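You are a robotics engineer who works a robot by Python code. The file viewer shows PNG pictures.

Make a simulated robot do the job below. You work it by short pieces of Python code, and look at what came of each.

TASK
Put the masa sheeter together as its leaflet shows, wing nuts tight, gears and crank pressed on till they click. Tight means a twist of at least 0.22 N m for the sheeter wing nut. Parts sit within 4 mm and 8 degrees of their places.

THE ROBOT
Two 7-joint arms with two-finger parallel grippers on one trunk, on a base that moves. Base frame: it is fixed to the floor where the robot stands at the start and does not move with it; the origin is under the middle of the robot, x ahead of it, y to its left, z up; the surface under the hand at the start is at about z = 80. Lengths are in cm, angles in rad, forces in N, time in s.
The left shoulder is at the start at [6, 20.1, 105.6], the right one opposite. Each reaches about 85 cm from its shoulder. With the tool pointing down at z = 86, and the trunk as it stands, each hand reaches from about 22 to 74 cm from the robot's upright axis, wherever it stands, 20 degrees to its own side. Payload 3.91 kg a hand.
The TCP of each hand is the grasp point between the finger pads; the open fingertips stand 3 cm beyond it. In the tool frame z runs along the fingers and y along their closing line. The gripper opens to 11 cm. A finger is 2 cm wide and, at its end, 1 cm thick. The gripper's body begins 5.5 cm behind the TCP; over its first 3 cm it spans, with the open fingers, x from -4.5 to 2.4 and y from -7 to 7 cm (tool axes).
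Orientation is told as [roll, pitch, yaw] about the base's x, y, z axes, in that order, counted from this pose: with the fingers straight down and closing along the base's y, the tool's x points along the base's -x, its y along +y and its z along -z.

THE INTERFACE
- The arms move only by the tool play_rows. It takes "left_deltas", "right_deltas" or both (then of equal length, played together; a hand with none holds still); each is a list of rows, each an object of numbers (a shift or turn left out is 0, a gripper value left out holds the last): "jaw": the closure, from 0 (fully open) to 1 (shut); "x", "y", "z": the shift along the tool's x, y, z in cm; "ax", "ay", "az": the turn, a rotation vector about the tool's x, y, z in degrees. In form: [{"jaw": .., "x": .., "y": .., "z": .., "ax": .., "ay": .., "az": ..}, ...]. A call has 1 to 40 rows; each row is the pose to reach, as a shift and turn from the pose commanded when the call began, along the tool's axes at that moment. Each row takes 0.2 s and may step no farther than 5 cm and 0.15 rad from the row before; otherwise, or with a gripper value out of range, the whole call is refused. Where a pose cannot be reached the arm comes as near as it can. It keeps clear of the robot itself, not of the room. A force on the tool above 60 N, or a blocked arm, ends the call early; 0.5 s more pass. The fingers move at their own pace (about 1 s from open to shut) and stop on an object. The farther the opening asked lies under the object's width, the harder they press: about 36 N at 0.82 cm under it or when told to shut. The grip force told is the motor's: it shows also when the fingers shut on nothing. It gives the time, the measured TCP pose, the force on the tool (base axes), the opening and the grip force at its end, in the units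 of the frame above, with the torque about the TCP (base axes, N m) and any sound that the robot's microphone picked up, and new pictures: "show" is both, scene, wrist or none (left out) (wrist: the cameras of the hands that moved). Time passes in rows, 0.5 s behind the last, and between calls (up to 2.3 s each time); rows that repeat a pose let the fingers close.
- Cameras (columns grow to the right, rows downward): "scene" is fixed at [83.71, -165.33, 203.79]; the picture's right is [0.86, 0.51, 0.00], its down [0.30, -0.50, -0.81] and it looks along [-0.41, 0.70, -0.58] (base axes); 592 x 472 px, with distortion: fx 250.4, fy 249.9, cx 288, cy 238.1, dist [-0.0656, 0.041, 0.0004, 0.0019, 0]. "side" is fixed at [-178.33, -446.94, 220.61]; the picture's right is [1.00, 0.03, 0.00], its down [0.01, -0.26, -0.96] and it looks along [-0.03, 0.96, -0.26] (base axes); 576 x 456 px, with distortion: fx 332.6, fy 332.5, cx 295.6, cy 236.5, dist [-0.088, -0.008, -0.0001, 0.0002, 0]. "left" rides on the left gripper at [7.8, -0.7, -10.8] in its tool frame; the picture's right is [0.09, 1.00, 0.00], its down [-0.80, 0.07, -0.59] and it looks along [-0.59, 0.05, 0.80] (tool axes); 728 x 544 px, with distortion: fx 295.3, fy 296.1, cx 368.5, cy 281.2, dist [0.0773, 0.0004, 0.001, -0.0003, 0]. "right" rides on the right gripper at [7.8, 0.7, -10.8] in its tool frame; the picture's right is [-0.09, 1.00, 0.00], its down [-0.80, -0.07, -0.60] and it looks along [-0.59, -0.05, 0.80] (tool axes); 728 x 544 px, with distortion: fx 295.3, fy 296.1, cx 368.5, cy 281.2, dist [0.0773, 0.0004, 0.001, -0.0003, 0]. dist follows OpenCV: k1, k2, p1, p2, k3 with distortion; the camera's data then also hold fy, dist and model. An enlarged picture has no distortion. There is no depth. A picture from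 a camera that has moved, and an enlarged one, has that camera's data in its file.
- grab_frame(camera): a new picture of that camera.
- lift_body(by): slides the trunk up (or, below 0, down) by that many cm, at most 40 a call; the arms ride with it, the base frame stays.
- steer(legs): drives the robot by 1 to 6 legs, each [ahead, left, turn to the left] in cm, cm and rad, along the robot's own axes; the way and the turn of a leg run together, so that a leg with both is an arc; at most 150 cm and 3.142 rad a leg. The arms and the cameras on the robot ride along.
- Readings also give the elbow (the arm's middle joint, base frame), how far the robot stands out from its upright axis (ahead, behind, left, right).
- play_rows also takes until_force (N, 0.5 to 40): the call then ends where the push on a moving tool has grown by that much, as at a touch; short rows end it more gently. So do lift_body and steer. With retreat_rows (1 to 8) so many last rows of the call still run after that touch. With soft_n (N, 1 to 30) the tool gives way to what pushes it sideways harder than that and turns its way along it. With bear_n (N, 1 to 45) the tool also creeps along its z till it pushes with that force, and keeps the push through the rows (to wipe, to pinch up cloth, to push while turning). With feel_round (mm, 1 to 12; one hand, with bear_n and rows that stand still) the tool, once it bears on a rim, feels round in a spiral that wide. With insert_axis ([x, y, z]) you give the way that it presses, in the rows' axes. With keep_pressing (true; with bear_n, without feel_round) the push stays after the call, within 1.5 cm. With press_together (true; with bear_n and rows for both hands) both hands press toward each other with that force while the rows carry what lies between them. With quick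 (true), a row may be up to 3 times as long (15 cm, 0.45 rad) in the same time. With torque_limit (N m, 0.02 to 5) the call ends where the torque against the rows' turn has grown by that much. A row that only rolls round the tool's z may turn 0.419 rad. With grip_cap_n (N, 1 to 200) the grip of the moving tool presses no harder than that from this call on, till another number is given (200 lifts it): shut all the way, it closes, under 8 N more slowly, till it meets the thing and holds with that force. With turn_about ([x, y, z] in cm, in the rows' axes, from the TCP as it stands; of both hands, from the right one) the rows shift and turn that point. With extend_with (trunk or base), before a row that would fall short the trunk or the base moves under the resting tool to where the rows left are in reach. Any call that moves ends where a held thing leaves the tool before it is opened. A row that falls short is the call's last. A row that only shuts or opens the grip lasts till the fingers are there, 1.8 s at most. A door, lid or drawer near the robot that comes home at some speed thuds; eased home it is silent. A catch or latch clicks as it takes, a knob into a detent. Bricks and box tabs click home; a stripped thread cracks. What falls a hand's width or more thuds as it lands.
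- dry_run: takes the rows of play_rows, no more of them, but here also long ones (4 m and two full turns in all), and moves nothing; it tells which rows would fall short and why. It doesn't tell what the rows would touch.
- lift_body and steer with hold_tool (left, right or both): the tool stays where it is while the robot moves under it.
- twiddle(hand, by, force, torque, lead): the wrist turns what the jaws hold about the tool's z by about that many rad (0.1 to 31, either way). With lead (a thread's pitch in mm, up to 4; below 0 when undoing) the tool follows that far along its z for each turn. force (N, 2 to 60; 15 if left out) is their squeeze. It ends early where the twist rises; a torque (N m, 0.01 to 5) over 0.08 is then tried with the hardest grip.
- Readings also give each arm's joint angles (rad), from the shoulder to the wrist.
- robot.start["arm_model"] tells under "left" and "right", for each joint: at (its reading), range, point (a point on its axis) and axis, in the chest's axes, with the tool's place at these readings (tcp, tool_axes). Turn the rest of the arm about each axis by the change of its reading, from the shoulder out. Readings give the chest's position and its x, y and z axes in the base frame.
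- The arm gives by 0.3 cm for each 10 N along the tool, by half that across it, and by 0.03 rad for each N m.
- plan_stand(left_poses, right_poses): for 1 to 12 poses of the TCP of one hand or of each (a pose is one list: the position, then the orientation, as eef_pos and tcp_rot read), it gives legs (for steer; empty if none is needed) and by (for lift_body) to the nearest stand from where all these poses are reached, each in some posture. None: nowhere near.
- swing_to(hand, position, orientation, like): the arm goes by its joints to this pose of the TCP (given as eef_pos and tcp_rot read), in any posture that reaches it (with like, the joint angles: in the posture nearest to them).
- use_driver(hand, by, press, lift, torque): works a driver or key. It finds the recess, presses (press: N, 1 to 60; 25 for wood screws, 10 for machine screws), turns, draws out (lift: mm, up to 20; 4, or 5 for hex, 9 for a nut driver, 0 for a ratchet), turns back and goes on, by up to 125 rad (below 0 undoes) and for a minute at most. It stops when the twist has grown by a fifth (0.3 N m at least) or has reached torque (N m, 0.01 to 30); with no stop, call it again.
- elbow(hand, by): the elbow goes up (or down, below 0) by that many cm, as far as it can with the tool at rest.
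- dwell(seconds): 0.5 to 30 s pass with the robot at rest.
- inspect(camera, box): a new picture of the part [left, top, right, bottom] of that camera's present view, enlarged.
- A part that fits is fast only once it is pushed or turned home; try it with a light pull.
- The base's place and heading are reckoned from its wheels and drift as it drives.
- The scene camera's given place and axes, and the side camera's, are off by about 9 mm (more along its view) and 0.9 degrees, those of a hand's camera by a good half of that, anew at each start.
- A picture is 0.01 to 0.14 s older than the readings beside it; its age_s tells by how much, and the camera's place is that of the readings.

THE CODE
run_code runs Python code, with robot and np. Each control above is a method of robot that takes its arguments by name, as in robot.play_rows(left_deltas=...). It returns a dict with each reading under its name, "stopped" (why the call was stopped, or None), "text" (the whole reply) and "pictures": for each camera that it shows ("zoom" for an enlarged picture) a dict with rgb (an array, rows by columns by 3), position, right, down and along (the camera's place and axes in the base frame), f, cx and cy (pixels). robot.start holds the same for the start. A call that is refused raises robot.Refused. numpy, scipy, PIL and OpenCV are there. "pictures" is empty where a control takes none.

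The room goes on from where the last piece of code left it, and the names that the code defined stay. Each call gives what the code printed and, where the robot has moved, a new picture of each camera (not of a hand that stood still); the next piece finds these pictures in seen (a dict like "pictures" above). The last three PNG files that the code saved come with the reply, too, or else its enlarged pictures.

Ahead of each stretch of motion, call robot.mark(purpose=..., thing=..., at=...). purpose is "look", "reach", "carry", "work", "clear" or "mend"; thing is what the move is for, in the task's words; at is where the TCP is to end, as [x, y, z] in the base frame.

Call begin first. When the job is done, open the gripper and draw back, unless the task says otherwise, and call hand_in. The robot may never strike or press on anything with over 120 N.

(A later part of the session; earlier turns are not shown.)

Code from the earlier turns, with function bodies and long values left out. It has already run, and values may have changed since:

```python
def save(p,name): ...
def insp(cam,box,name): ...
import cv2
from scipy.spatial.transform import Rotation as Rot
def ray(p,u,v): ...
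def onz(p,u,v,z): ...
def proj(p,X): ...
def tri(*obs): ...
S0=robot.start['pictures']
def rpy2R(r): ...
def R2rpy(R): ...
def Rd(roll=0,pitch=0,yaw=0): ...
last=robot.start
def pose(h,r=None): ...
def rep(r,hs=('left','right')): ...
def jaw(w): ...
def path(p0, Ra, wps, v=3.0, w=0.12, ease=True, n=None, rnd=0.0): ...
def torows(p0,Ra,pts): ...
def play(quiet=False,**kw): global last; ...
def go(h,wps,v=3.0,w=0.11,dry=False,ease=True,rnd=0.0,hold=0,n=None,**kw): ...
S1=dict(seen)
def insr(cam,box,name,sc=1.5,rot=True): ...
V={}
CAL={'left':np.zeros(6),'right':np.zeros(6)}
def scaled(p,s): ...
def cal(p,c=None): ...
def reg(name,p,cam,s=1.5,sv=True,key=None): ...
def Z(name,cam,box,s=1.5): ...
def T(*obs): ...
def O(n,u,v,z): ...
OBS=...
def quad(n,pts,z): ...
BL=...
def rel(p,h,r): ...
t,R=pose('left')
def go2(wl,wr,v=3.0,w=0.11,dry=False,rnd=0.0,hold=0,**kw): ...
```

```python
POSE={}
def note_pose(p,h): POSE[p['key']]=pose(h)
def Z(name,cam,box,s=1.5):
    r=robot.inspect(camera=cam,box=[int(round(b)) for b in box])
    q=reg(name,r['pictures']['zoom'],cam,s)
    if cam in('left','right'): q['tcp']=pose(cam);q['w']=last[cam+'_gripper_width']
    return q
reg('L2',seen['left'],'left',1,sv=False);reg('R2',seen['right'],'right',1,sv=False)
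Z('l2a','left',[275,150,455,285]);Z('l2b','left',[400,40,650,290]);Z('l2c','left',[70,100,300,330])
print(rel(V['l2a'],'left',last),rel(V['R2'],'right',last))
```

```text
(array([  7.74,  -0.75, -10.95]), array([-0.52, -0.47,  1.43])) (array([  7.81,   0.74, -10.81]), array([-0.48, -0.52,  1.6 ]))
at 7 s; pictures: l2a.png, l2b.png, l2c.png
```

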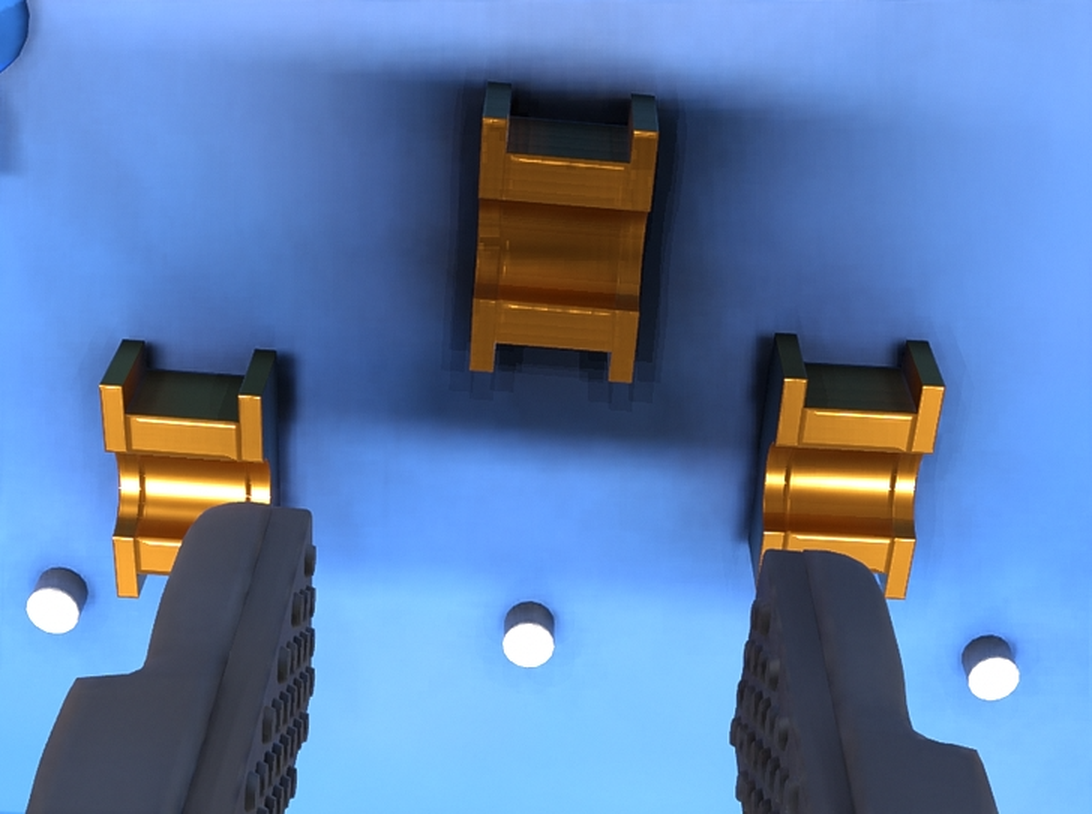

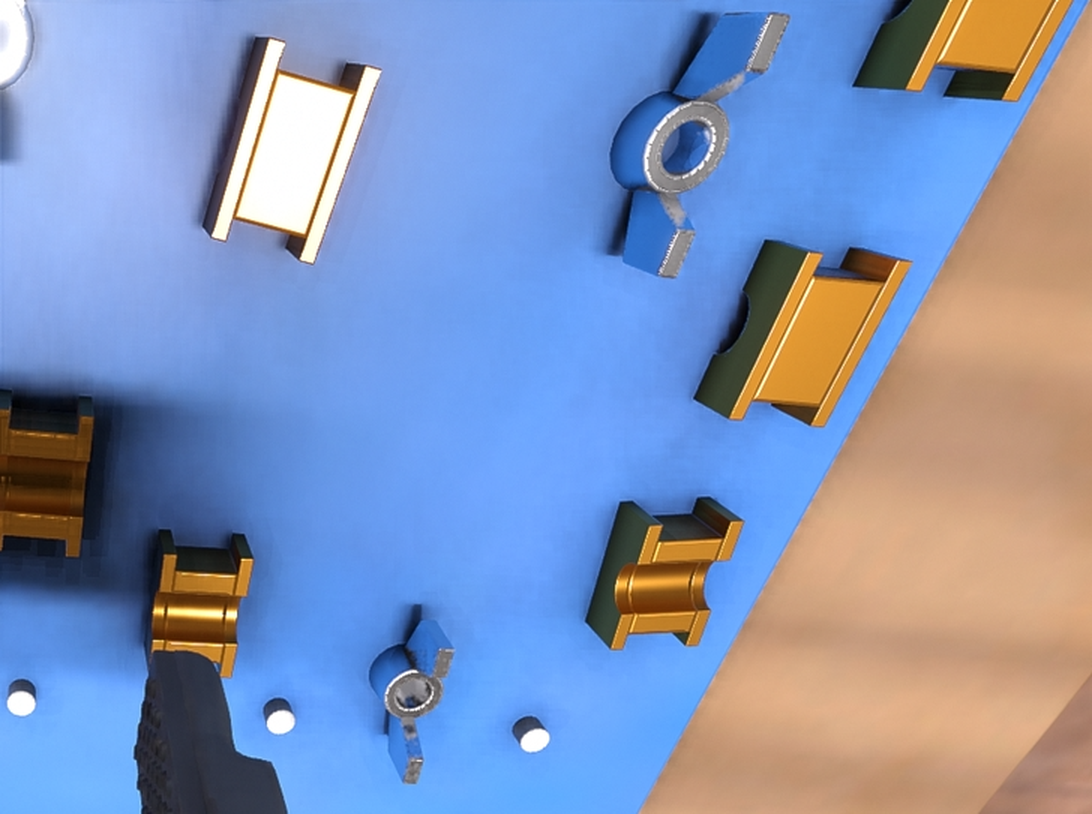

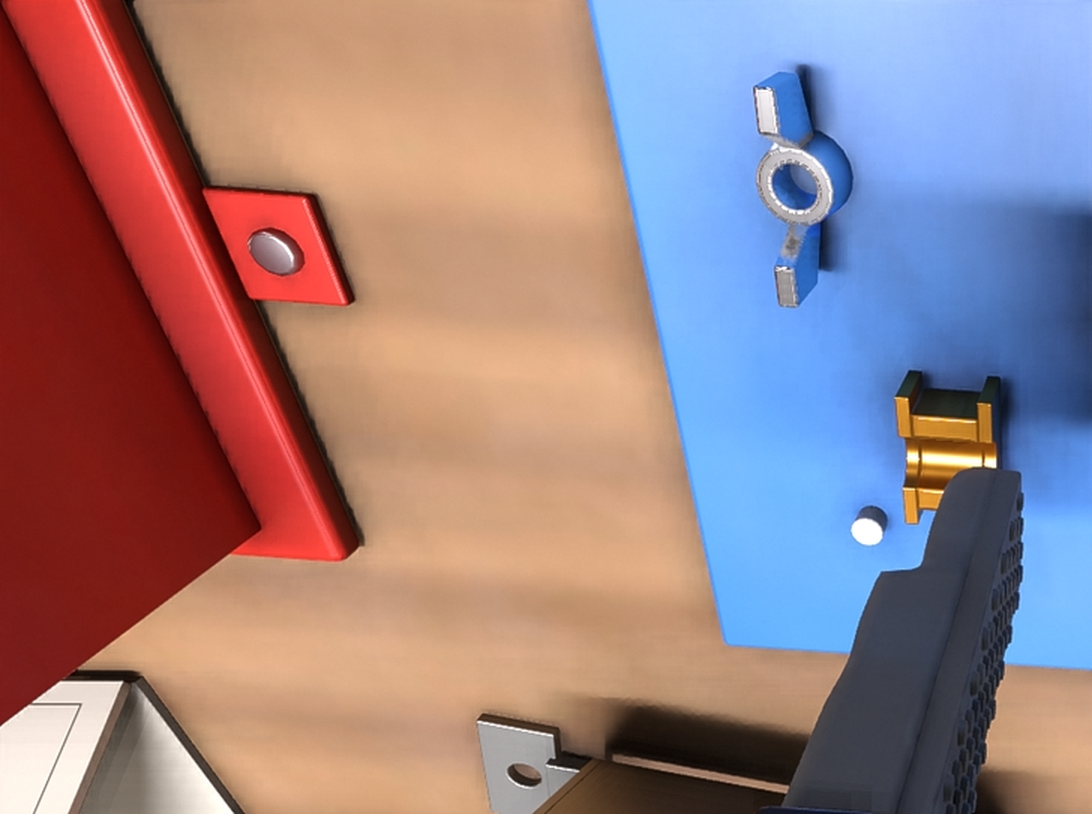

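```python
from scipy.optimize import least_squares
OBS.update({
'lo2a':[('l0b',513,231),('l2a',482,117)],'lo2b':[('l0b',632,236),('l2a',658,131)],'lo2c':[('l0b',627,402),('l2a',631,383)],'lo2d':[('l0b',514,397),('l2a',470,370)],
'lo1a':[('l0b',257,416),('l2a',100,385),('l2c',895,397)],'lo1b':[('l0b',369,419),('l2a',261,396)],'lo1d':[('l0b',268,569),('l2a',118,596),('l2c',906,522)],
'lo3a':[('l0b',734,396),('l2a',783,377)],'lo3b':[('l0b',848,399),('l2a',944,387),('l2b',253,558)],'lo3c':[('l0b',842,553),('l2a',905,599),('l2b',232,677)],
'lo4a':[('l0c',558,518),('l2b',649,525)],'lo4b':[('l0c',638,517),('l2b',744,520)],'lo4c':[('l0c',633,626),('l2b',698,645)],'lo4d':[('l0c',555,632),('l2b',610,649)],
'up2a':[('l0a',869,465),('l2b',268,38)],'up2b':[('l0a',998,490),('l2b',381,69)],'up2c':[('l0a',959,683),('l2b',314,263)],'up2d':[('l0a',836,661),('l2b',211,237)],
'up4a':[('l0c',623,315),('l2b',808,252)],'up4b':[('l0c',706,318),('l2b',912,262)],'up4c':[('l0c',680,442),('l2b',824,427)],'up4d':[('l0c',599,439),('l2b',729,419)],
'up4bot':[('l0c',591,421),('l2b',695,398)],
'up3c':[('l0c',744,212),('l2b',1018,100)],'up3d':[('l0c',657,209),('l2b',905,90)],
'peg1':[('l0b',217,583),('l2a',53,610),('l2c',867,530)],'peg2':[('l0b',573,599),('l2a',528,644),('l2b',21,701)],'peg3':[('l0b',926,615),('l2a',993,679),('l2b',280,720)],'peg4':[('l0c',521,719),('l2b',535,739)],
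'nut2':[('l0b',146,186),('l2c',795,185)],'nut3':[('l0c',513,246),('l2b',686,147)],'nut4':[('l0c',395,680),('l2b',412,693)],
'matFR':[('l0b',23,744),('l1a',463,266),('l2c',724,643)],
'bolt':[('l0f',760,347),('l2c',271,252)],
'hopH1':[('l1a',263,408),('l2c',524,775)],
'leafc':[('l1a',105,746),('r0f',622,814)][:1],
})
del OBS['leafc']
for n in ('l1a','l1c'): V[n]['w']=10.99
FOBS=[('l1a',277,90,1,-1),('l1a',305,278,-1,-1),('l1c',210,117,1,1),('l1c',145,313,-1,1),('l2a',311,510,1,-1),('l2a',765,549,1,1),
      ('r0f',892,388,1,1),('r0f',869,519,-1,1),('r0f',20,453,1,-1),('r0f',58,574,-1,-1)]
V['r0f']['w']=11.
def mount(h):
    s=-1 if h=='left' else 1
    rv=np.array([-0.5150,-0.4715,1.428]) if h=='left' else np.array([-0.4835,-0.5270,1.598])
    return np.array([7.8,.7*s,-10.83]),Rot.from_rotvec(rv).as_matrix()
VC={}
def camRT(p):
    Rc=np.stack([p['right'],p['down'],p['along']],1);U,_,Vt=np.linalg.svd(Rc);return np.array(p['position'],float),U@Vt
def pin(p,Xc):
    x=Xc[0]/Xc[2];y=Xc[1]/Xc[2]
    if 'dist' in p:
        k1,k2,p1,p2,k3=p['dist'];r2=x*x+y*y;s=1+k1*r2+k2*r2*r2+k3*r2**3
        x,y=x*s+2*p1*x*y+p2*(r2+2*x*x),y*s+p1*(r2+2*y*y)+2*p2*x*y
    return np.array([p['f']*x+p['cx'],p.get('fy',p['f'])*y+p['cy']])
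def rv2R(v): return cv2.Rodrigues(np.asarray(v,float))[0]
PTS={}
EXTRA=[]
def BA(sp=0.05,sr=0.0015,verbose=True):
    names=list(OBS);keys=sorted({V[n]['key'] for o in OBS.values() for n,_,_ in o});ki={k:i for i,k in enumerate(keys)}
    X0=np.array([PTS[k] if k in PTS else T(*OBS[k])[0] for k in names])
    base={n:camRT(V[n]) for o in OBS.values() for n,_,_ in o}
    x0=np.concatenate([CAL['left'],CAL['right'],[.9,.05,3.0],np.zeros(6*len(keys)),X0.ravel()])
    nk=len(keys)
    def f(x,det=False):
        c={'left':x[:6],'right':x[6:12]};cR={h:rv2R(c[h][3:]) for h in c};fa=x[12:15];vk=x[15:15+6*nk].reshape(-1,6);X=x[15+6*nk:].reshape(-1,3)
        vR=[rv2R(v[3:]) for v in vk];cams={}
        for n,(t,Rc) in base.items():
            h=V[n]['cam'];i=ki[V[n]['key']]
            cams[n]=(t+Rc@c[h][:3]+vk[i,:3],vR[i]@Rc@cR[h])
        res=[];info=[]
        for j,k in enumerate(names):
            for n,u,v in OBS[k]:
                t,Rc=cams[n];e=(pin(V[n],Rc.T@(X[j]-t))-[u,v])/(1.3 if V[n]['f']>400 else .7);res+=list(e);info.append((k,n,e))
        for n,u,v,sx,sy in FOBS:
            h=V[n]['cam'];mt,mR=mount(h);Pt=np.array([sx*fa[0],sy*(V[n]['w']/2+fa[1]),fa[2]])
            e=(pin(V[n],(mR@cR[h]).T@(Pt-mt-mR@c[h][:3]))-[u,v])/3.;res+=list(e);info.append(('fing',n,e))
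        for h in c: res+=list(c[h][:3]/.5)+list(c[h][3:]/.009)
        res+=[(fa[0]-.9)/.2,(fa[1]-.05)/.1,(fa[2]-3)/.05]
        res+=list((vk[:,:3]/sp).ravel())+list((vk[:,3:]/sr).ravel())
        D=dict(zip(names,X))
        for g in EXTRA: res+=list(g(D))
        return info if det else np.array(res)
    s=least_squares(f,x0,loss='soft_l1',f_scale=2.,x_scale='jac')
    x=s.x;CAL['left']=x[:6].copy();CAL['right']=x[6:12].copy()
    sd=np.sqrt(np.diag(np.linalg.pinv(s.jac.T@s.jac)))
    for k,i in ki.items(): VC[k]=x[15+6*i:21+6*i].copy()
    PTS.update(dict(zip(names,x[15+6*nk:].reshape(-1,3))))
    if verbose:
        for h,o in(('left',0),('right',6)): print(h,x[o:o+3],np.degrees(x[o+3:o+6]),'sd',sd[o:o+3],np.degrees(sd[o+3:o+6]))
        print('finger',x[12:15],'cost',s.cost,len(s.fun)-len(x))
        for k in keys: print(k[0],np.array(k[1]),VC[k][:3],np.degrees(VC[k][3:]))
        for k,n,e in f(x,True):
            if np.linalg.norm(e)>2.2: print('  big',k,n,e)
    return s
def cal(p,c=None):
    if isinstance(p,str): p=V[p]
    c=CAL.get(p.get('cam'))
    if c is None: return p
    q=dict(p);t,Rc=camRT(p);vk=VC.get(p['key'],np.zeros(6))
    q['position']=t+Rc@c[:3]+vk[:3];q['right'],q['down'],q['along']=(rv2R(vk[3:])@Rc@rv2R(c[3:])).T
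    return q
s=BA()
for k,v in PTS.items(): print(k,v,end='; ')
```

```text
left [ 0.36 -0.49 -0.63] [-0.24 -0.04 -0.52] sd [0.05 0.07 0.11] [0.2  0.17 0.11]
right [-0.39 -0.1   0.29] [ 0.15  0.11 -0.55] sd [0.13 0.07 0.1 ] [0.21 0.41 0.13]
finger [0.95 0.08 3.  ] cost 28.76472554115721 120
left [ 33.93  28.98 128.22] [ 0.03 -0.01  0.  ] [ 0.04 -0.04 -0.05]
left [ 45.96  26.22 103.9 ] [-0.01  0.01 -0.  ] [-0.04  0.01  0.05]
right [ 29.44  -6.44 129.73] [-0.02  0.    0.  ] [-0.01  0.02  0.04]
  big lo4a l0c [0.18 3.73]
  big lo4a l2b [-0.11 -2.21]
Lo1 [48.13  4.61 93.58]; Li1 [48.23  3.31 93.5 ]; Lo2 [51.09  4.87 93.76]; Li2 [51.23  3.49 93.65]; Lo3 [53.76  4.91 93.54]; Li3 [53.89  3.56 93.48]; Lo4 [56.42  5.1  93.67]; Li4 [56.54  3.77 93.63]; Lo5 [59.08  5.18 93.59]; Li5 [59.22  3.84 93.54]; Ri3 [ 54.54 -12.07  93.59]; Ro3 [ 54.65 -13.42  93.56]; Ri4 [ 57.3  -12.01  93.61]; Ro4 [ 57.43 -13.37  93.55]; Ri5 [ 59.87 -11.82  93.6 ]; Ro5 [ 59.99 -13.18  93.55]; Ri6 [ 62.89 -11.69  93.59]; Ri2 [ 51.99 -12.27  93.56]; sLF [49.51  4.01 94.98]; sRB [ 61.62 -12.52  95.  ]; sLB [60.83  4.55 94.99]; chRF [ 48.45 -12.28  82.82]; chRB [ 58.91 -11.78  88.36]; chLF [47.71  3.2  82.78]; Lfloor3 [53.92  3.55 90.52]; lo2a [51.7  26.26 82.27]; lo2b [51.64 28.37 82.13]; lo2c [54.76 28.51 82.35]; lo2d [54.84 26.43 82.4 ]; lo1a [55.76 21.68 82.22]; lo1b [56.72 23.48 79.96]; lo1d [59.14 21.78 81.89]; lo3a [54.48 30.46 82.22]; lo3b [54.34 32.56 82.21]; lo3c [57.47 32.81 82.31]; lo4a [52.23 41.14 82.34]; lo4b [51.89 43.24 82.33]; lo4c [55.06 43.9  82.3 ]; lo4d [55.4  41.76 82.39]; up2a [44.79 30.32 82.21]; up2b [44.97 32.44 82.21]; up2c [48.14 32.17 82.21]; up2d [47.94 30.06 82.3 ]; up4a [46.67 41.57 82.26]; up4b [46.56 43.66 82.26]; up4c [49.74 43.83 82.3 ]; up4d [49.84 41.68 82.38]; up4bot [49.85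 41.72 80.92]; up3c [43.92 43.86 82.3 ]; up3d [44.05 41.73 82.34]; peg1 [59.99 20.66 81.13]; peg2 [59.52 27.71 81.33]; peg3 [59.11 34.68 81.49]; peg4 [58.67 41.6  81.59]; nut2 [51.68 19.73 81.83]; nut3 [45.37 38.54 81.91]; nut4 [57.58 37.67 81.87]; matFR [64.6  16.4  80.46]; bolt [54.99  7.86 80.4 ]; hopH1 [70.84  9.58 80.25];
at 7 s; pictures: none, as the robot has not moved
```

```python
import re
def same_z(pat,sd):
    def g(D):
        z=np.array([v[2] for k,v in D.items() if re.fullmatch(pat,k)])
        return (z-z.mean())/sd
    return g
EXTRA[:]=[same_z(r'(lo|up)\d[abcd]',.02),same_z(r'[LR][io]\d',.02),same_z(r'peg\d',.02),same_z(r'nut\d',.02),same_z(r's[LR][FB]',.02)]
s=BA()
for k,v in PTS.items(): print(k,v,end='; ')
print()
zb=PTS['lo2a'][2]
for k,(n,p) in BL.items(): print(k,np.hstack(quad(n,p,zb)))
print(np.hstack(quad('l2a',[(482,117),(658,131),(631,383),(470,370)],zb)))
```

```text
left [ 0.39 -0.48 -0.62] [-0.21 -0.14 -0.55] sd [0.04 0.06 0.1 ] [0.16 0.11 0.1 ]
right [-0.36 -0.1   0.28] [ 0.14  0.01 -0.56] sd [0.09 0.07 0.1 ] [0.19 0.3  0.12]
finger [0.95 0.08 3.  ] cost 41.99556275770411 172
left [ 33.93  28.98 128.22] [ 0.04 -0.02 -0.  ] [ 0.08 -0.03 -0.03]
left [ 45.96  26.22 103.9 ] [-0.01  0.02 -0.01] [-0.09  0.    0.03]
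right [ 29.44  -6.44 129.73] [-0.03  0.    0.01] [-0.01  0.02  0.03]
  big Lo2 r0f [-2.85 -0.69]
  big lo4a l0c [0.48 3.48]
  big lo4a l2b [-0.35 -2.38]
Lo1 [48.14  4.58 93.57]; Li1 [48.22  3.32 93.56]; Lo2 [51.17  4.75 93.59]; Li2 [51.27  3.43 93.58]; Lo3 [53.76  4.89 93.56]; Li3 [53.85  3.58 93.56]; Lo4 [56.48  5.02 93.58]; Li4 [56.58  3.71 93.58]; Lo5 [59.1   5.14 93.57]; Li5 [59.21  3.83 93.56]; Ri3 [ 54.56 -12.13  93.57]; Ro3 [ 54.66 -13.46  93.57]; Ri4 [ 57.33 -12.09  93.57]; Ro4 [ 57.43 -13.4   93.57]; Ri5 [ 59.9  -11.89  93.57]; Ro5 [ 59.99 -13.21  93.57]; Ri6 [ 62.92 -11.75  93.57]; Ri2 [ 52.   -12.31  93.57]; sLF [49.52  3.98 94.97]; sRB [ 61.65 -12.59  94.97]; sLB [60.85  4.51 94.97]; chRF [ 48.45 -12.34  82.82]; chRB [ 58.93 -11.84  88.34]; chLF [47.72  3.15 82.76]; Lfloor3 [53.94  3.51 90.5 ]; lo2a [51.71 26.24 82.24]; lo2b [51.6  28.33 82.23]; lo2c [54.8  28.48 82.24]; lo2d [54.9  26.4  82.24]; lo1a [55.74 21.65 82.24]; lo1b [55.62 23.73 82.24]; lo1d [58.93 21.82 82.23]; lo3a [54.47 30.43 82.24]; lo3b [54.32 32.52 82.23]; lo3c [57.5  32.79 82.24]; lo4a [52.25 41.15 82.24]; lo4b [51.91 43.24 82.24]; lo4c [55.07 43.88 82.24]; lo4d [55.46 41.78 82.24]; up2a [44.78 30.3  82.23]; up2b [44.96 32.41 82.23]; up2c [48.13 32.14 82.23]; up2d [47.95 30.04 82.24]; up4a [46.68 41.54 82.23]; up4b [46.57 43.63 82.23]; up4c [49.75 43.81 82.24]; up4d [49.87 41.71 82.24]; up4bot [49.86 41.71 80.86]; up3c [43.93 43.84 82.24]; up3d [44.06 41.74 82.24]; peg1 [59.79 20.69 81.43]; peg2 [59.45 27.67 81.43]; peg3 [59.13 34.65 81.43]; peg4 [58.73 41.62 81.43]; nut2 [51.67 19.71 81.86]; nut3 [45.37 38.53 81.86]; nut4 [57.57 37.63 81.85]; matFR [64.51 16.4  80.57]; bolt [54.95  7.87 80.5 ]; hopH1 [70.72  9.6  80.38]; 
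lo1 [57.28 22.77 82.24  3.21  2.08  2.88  3.65]
lo2 [53.25 27.37 82.24  3.19  2.1   2.4   3.02]
lo3 [55.99 31.61 82.24  3.18  2.11  4.45  3.98]
lo4 [53.64 42.49 82.24  3.32  2.15 11.42  8.51]
up1 [43.28 19.47 82.24  3.17  2.1  11.08 11.42]
up2 [46.46 31.23 82.24  3.2   2.13 -4.52 -4.71]
up3 [42.41 42.73 82.24  3.2   2.13  2.43  2.87]
up4 [48.2  42.66 82.24  3.22  2.11  3.02  3.48]
[53.25 27.36 82.24  3.21  2.09  2.97  2.87]
at 7 s; pictures: none, as the robot has not moved
```

```python
def cpose(h,p=None):
    if p is None: p=robot.grab_frame(camera=h)['pictures'][h]
    t,Rc=camRT(p);mt,mR=mount(h);R=Rc@mR.T
    return t-R@mt,R
def rpose(h,r=None):
    r=r or last
    return np.array(r[h+'_eef_pos'],float),rpy2R(r[h+'_tcp_rot'])
def pose(h,r=None):
    return rpose(h,r) if r is not None else cpose(h)
def shw(h):
    t,R=cpose(h);print(h,'cam-pose',t,np.degrees(R2rpy(R)));return t,R
shw('left');shw('right')
robot.mark(purpose='reach',thing='lower bearing block',at=[53.25,27.36,84.15])
r=go('left',[([53.25,27.36,87],Rd(0,0,2.9)),([53.25,27.36,84.15],Rd(0,0,2.9))],v=2.0)
shw('left')
Z('l3a','left',[275,180,455,315])
```

```text
left cam-pose [53.76 27.23 93.1 ] [ 0.2  -0.18  1.98]
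right cam-pose [ 53.   -44.16 105.84] [-0.26  0.19 91.64]
t 9.2 stopped: None
  left [53.21 27.35 84.14] rpy [0.11 0.   2.92] F [-0.2, 0.3, -0.7] M [-0.05, -0.01, 0.02] w 3.83 g 0.1 q [ 0.09  0.82 -0.09  1.5  -0.4   0.81  0.18]
  | left joints allow a turn about the tool's z of: [3.491, -3.84]
left cam-pose [53.25 27.31 84.14] [0.05 0.21 2.9 ]
at 9 s; pictures: scene, left, side, l3a.png
```

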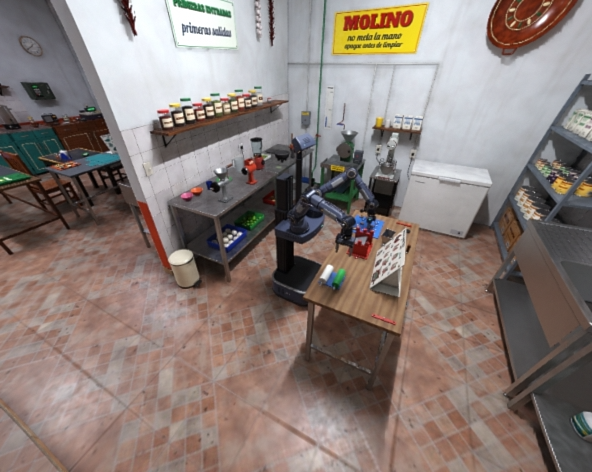

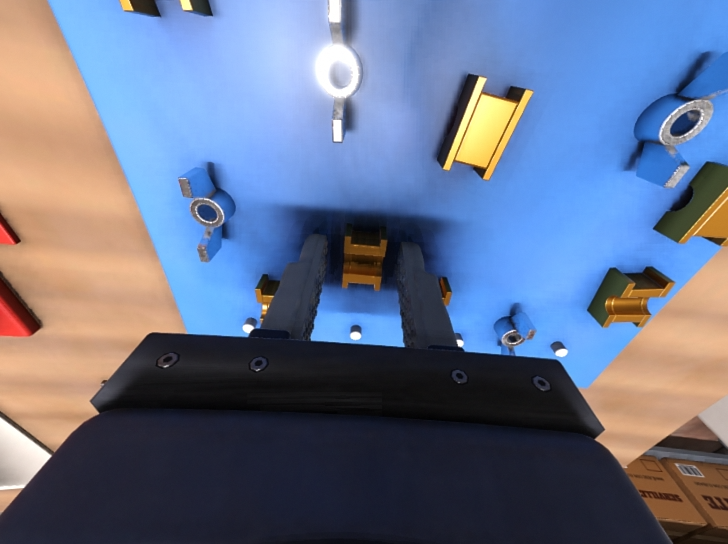

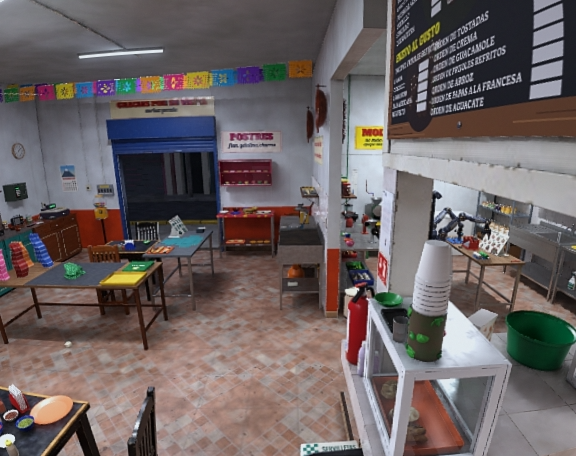

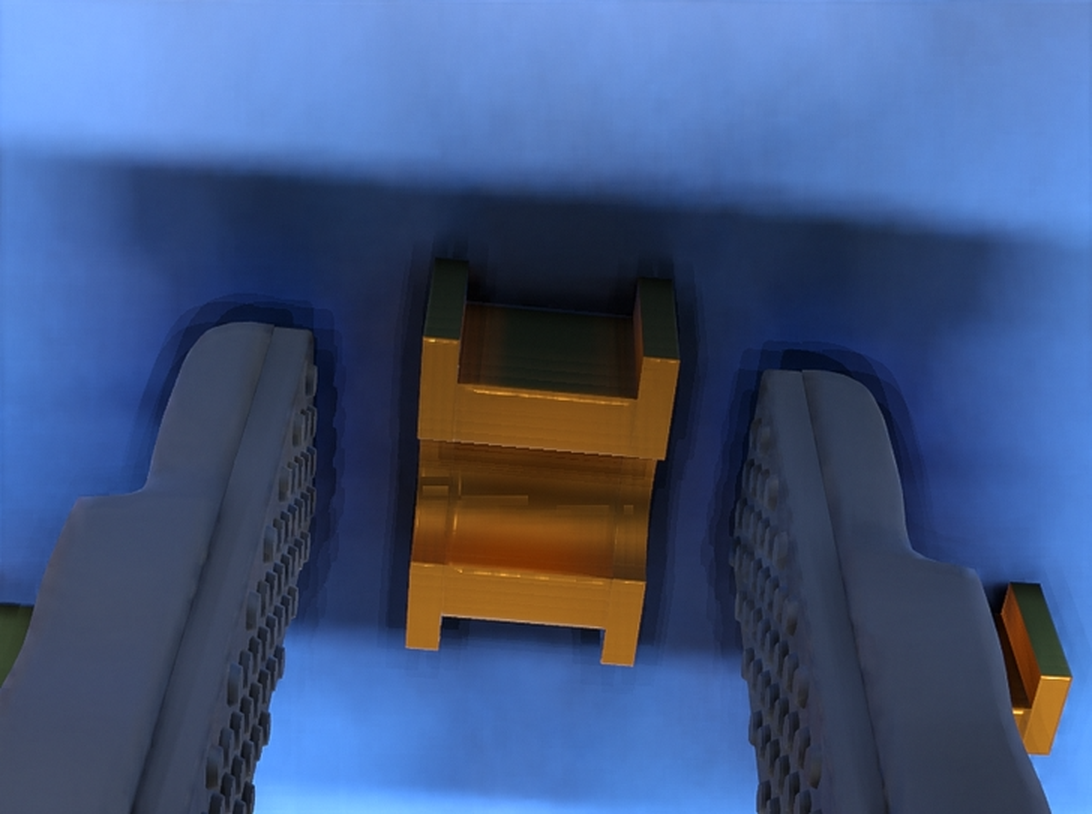

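```python
Z('l3b','left',[420,50,728,370]);Z('l3c','left',[140,20,400,350])
print(proj(cal('l3a'),[PTS['lo2'+k] for k in 'abcd']))
```

```text
[[421.54 334.55]
 [679.49 356.41]
 [632.26 664.18]
 [405.33 645.79]]
at 9 s; pictures: l3b.png, l3c.png
```

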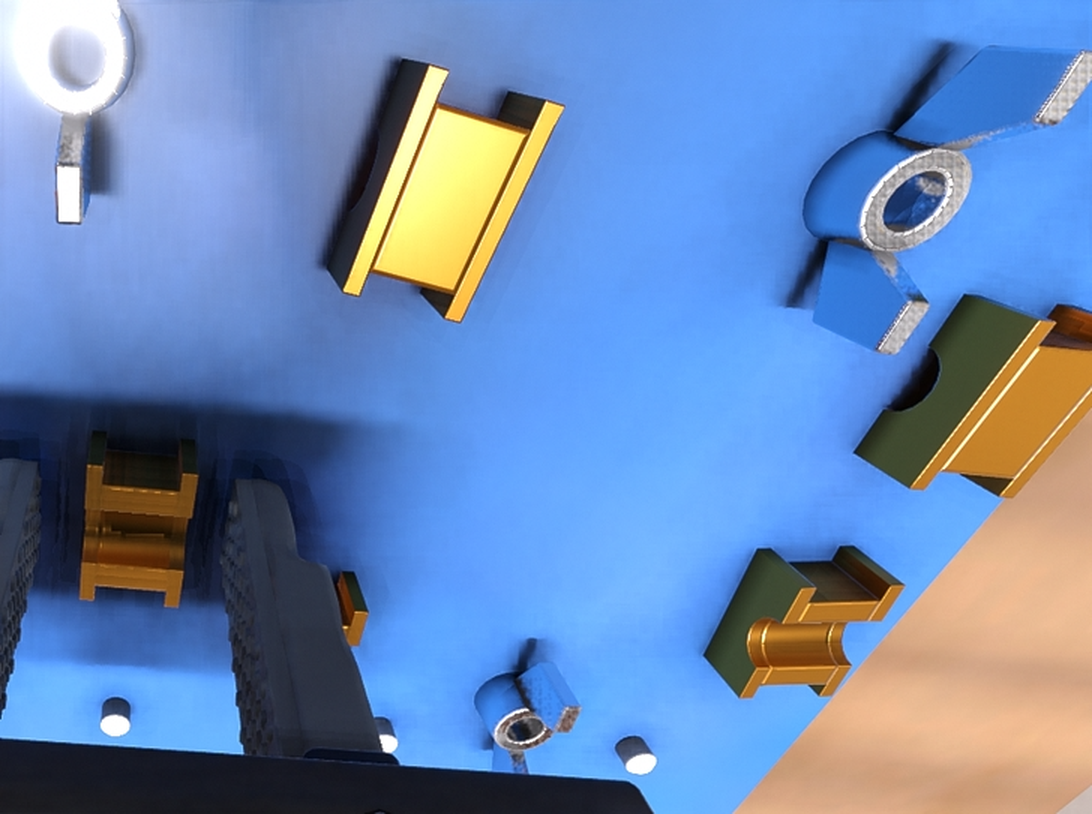

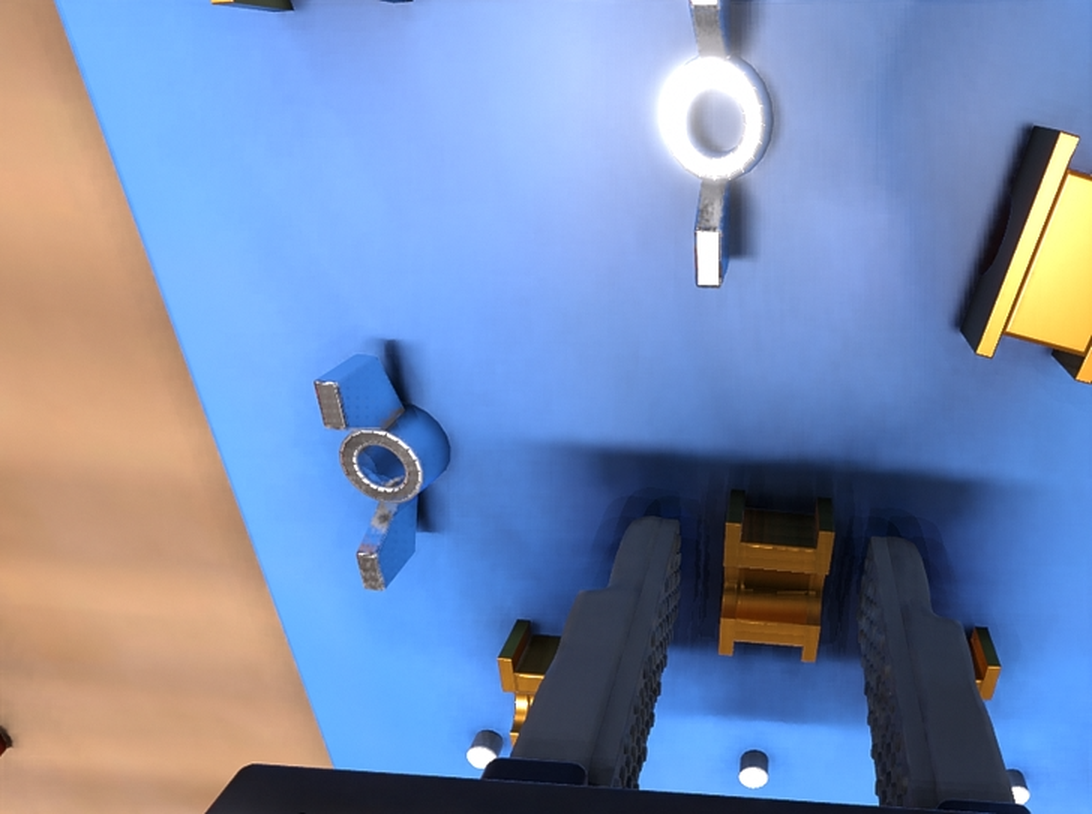

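```python
def add(n,**kw):
    for k,uv in kw.items(): OBS.setdefault(k,[]).append((n,*uv))
add('l3a',lo2a=(423,337),lo2b=(679,359),lo2c=(634,666),lo2d=(406,648),lo3b=(1072,677))
add('l3b',up2a=(431,65),up2b=(565,106),up2c=(460,322),up2d=(343,292),up4a=(1040,321),up4d=(912,488),up4c=(1012,498),up4bot=(855,452),lo4a=(802,587),lo4b=(905,585),lo4c=(831,696),lo4d=(741,698),nut3=(916,200),nut4=(521,731),peg2=(115,723),peg4=(640,761))
add('l3c',nut2=(381,465),lo1a=(498,657),peg1=(481,756),peg2=(753,776))
OBS['lo4a']=[o for o in OBS['lo4a'] if o[0]!='l0c']
s=BA()
def grip(h,w=0.,**kw): return play(**{h+'_deltas':[dict(jaw=jaw(w))]},**kw)
r=grip('left',0)
```

```text
left [ 0.38 -0.49 -0.63] [-0.25 -0.11 -0.56] sd [0.03 0.05 0.1 ] [0.12 0.1  0.1 ]
right [-0.36 -0.1   0.28] [ 0.13 -0.01 -0.56] sd [0.09 0.06 0.1 ] [0.18 0.29 0.12]
finger [0.95 0.08 3.  ] cost 48.32184094682401 220
left [ 33.93  28.98 128.22] [ 0.04 -0.01  0.  ] [ 0.08 -0.02 -0.06]
left [45.54 26.21 95.  ] [-0.02 -0.02  0.01] [ 0.01 -0.02  0.09]
left [ 45.96  26.22 103.9 ] [ 0.    0.03 -0.02] [-0.09  0.01 -0.02]
right [ 29.44  -6.44 129.73] [-0.02  0.    0.01] [-0.01  0.02  0.03]
  big Lo2 r0f [-2.87 -0.7 ]
t 10.0 stopped: None
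  left [53.22 27.35 84.17] rpy [-0.11  0.06  3.04] F [0.2, 0.9, 0.6] M [0.02, 0.02, 0.0] w 2.06 g 36.0 q [ 0.09  0.82 -0.09  1.5  -0.39  0.81  0.17]
  | left joints allow a turn about the tool's z of: [3.491, -3.84]
at 10 s; pictures: scene, left, side
```

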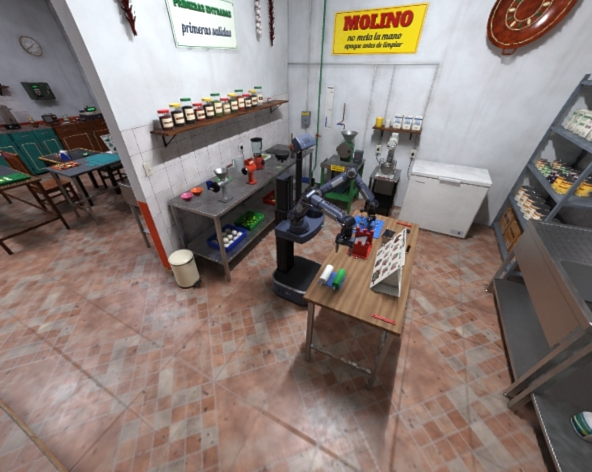

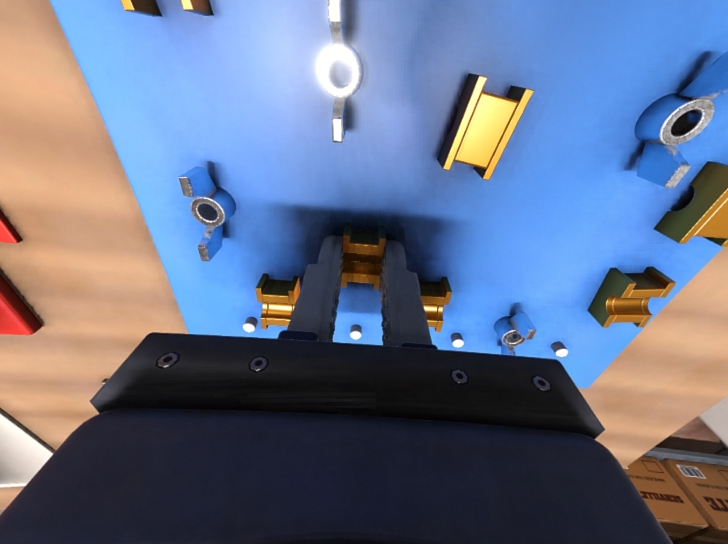

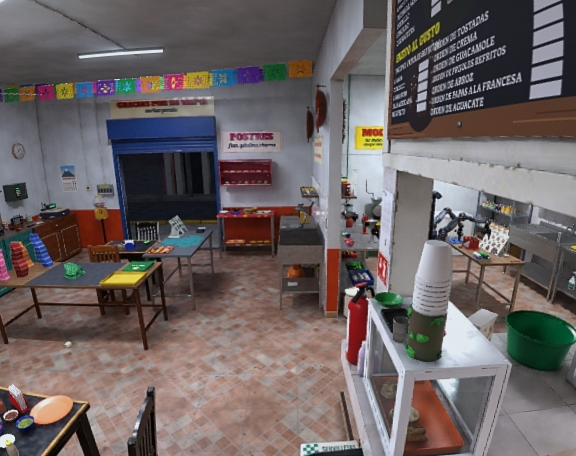

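```python
YAW=2.8
robot.mark(purpose='carry',thing='lower bearing block',at=[57.84,4.43,94])
RF=Rd(0,0,YAW)
r=go('left',[([53.3,27.2,89],RF),([55.5,17,99.5],RF),([57.84,4.43,100.8],RF),([57.84,4.43,97.9],RF)],v=3.2,rnd=.8)
shw('left')
Z('l4a','left',[285,130,445,310]);Z('l4b','left',[20,60,300,330])
```

```text
t 13.4 stopped: None
  left [57.51  4.46 97.71] rpy [-0.11  0.06  3.04] F [-0.3, 0.6, -0.5] M [0.01, -0.02, 0.02] w 2.06 g 35.7 q [-0.36  0.92 -0.02  1.11 -0.33  1.25  0.53]
  | left joints allow a turn about the tool's z of: [3.84, -2.967]
left cam-pose [57.71  4.44 97.66] [-0.04  0.15  2.94]
at 13 s; pictures: scene, left, side, l4a.png, l4b.png
```

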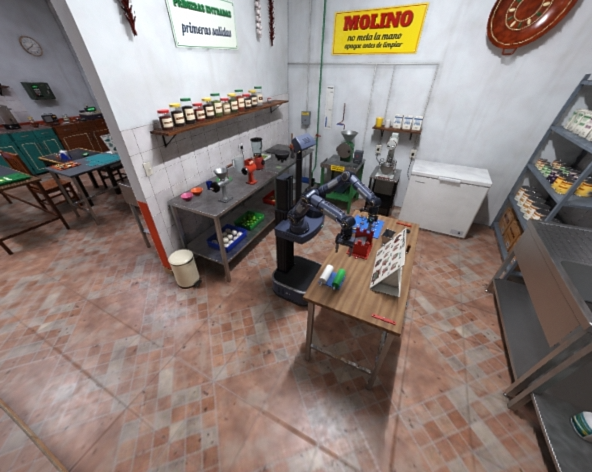

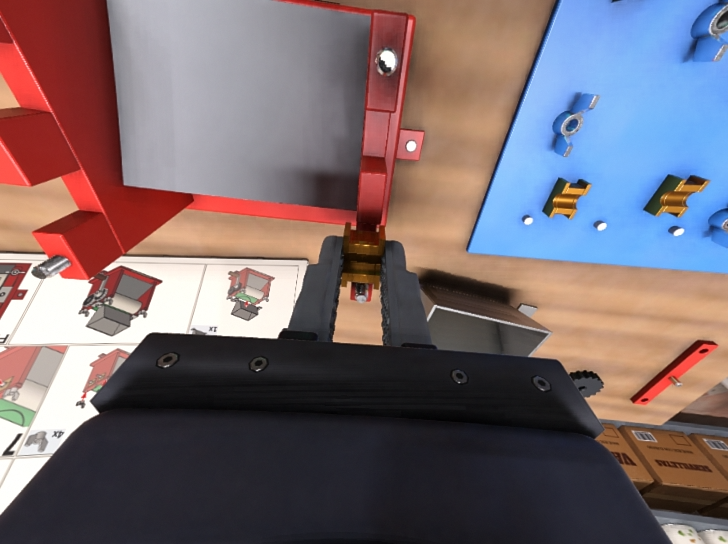

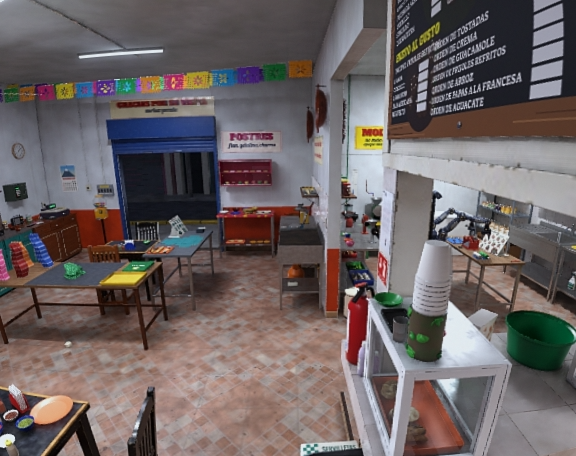

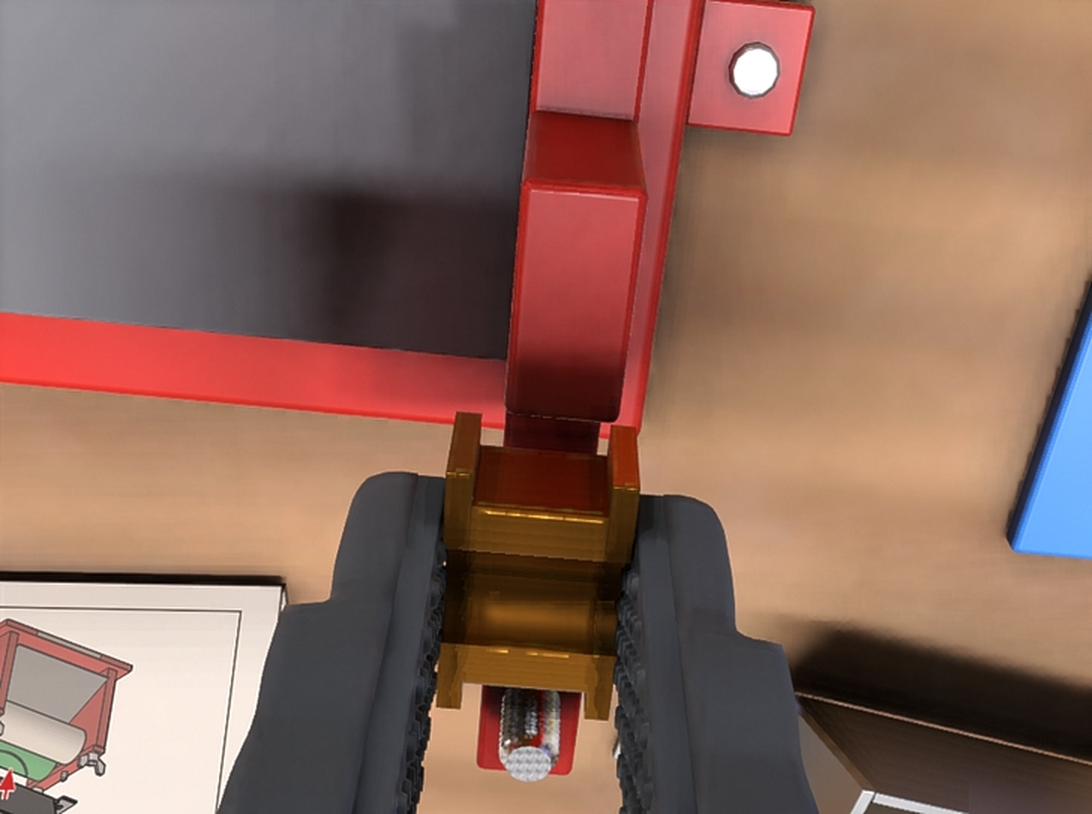

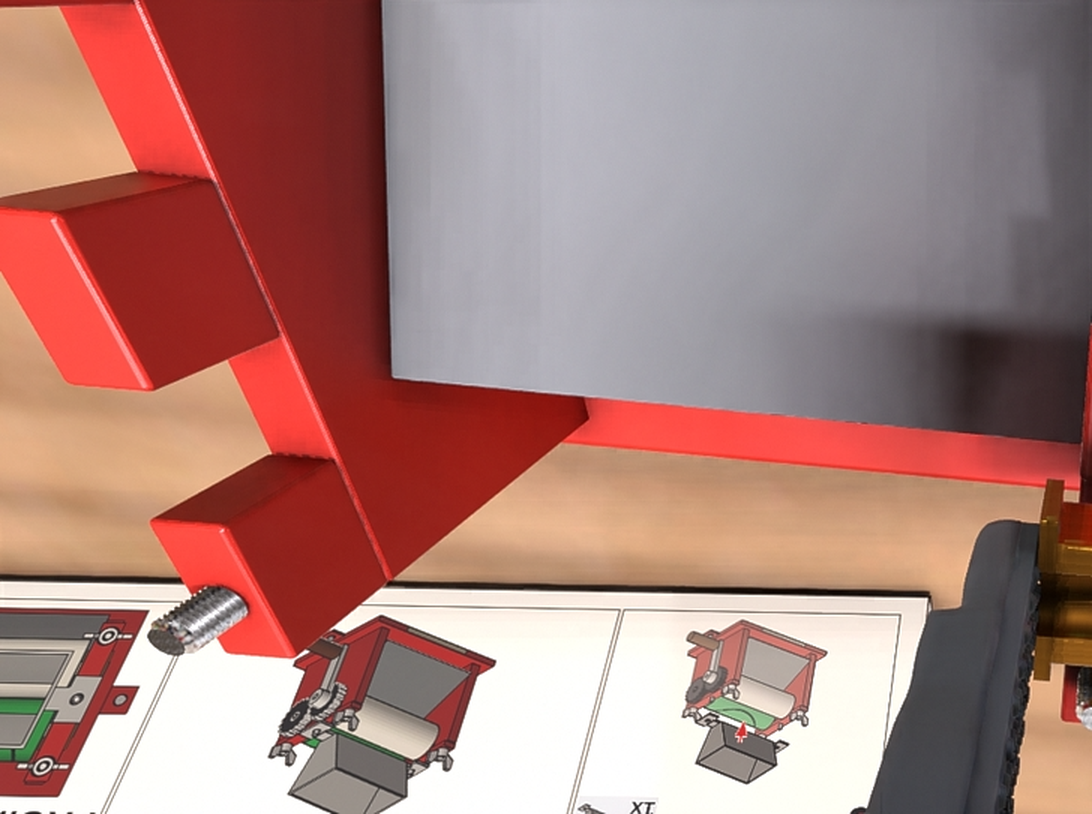

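```python
Z('l4c','left',[300,0,500,170]);Z('l4d','left',[460,70,728,280]);Z('l4e','left',[315,190,415,310])
```

```text
at 13 s; pictures: l4c.png, l4d.png, l4e.png
```

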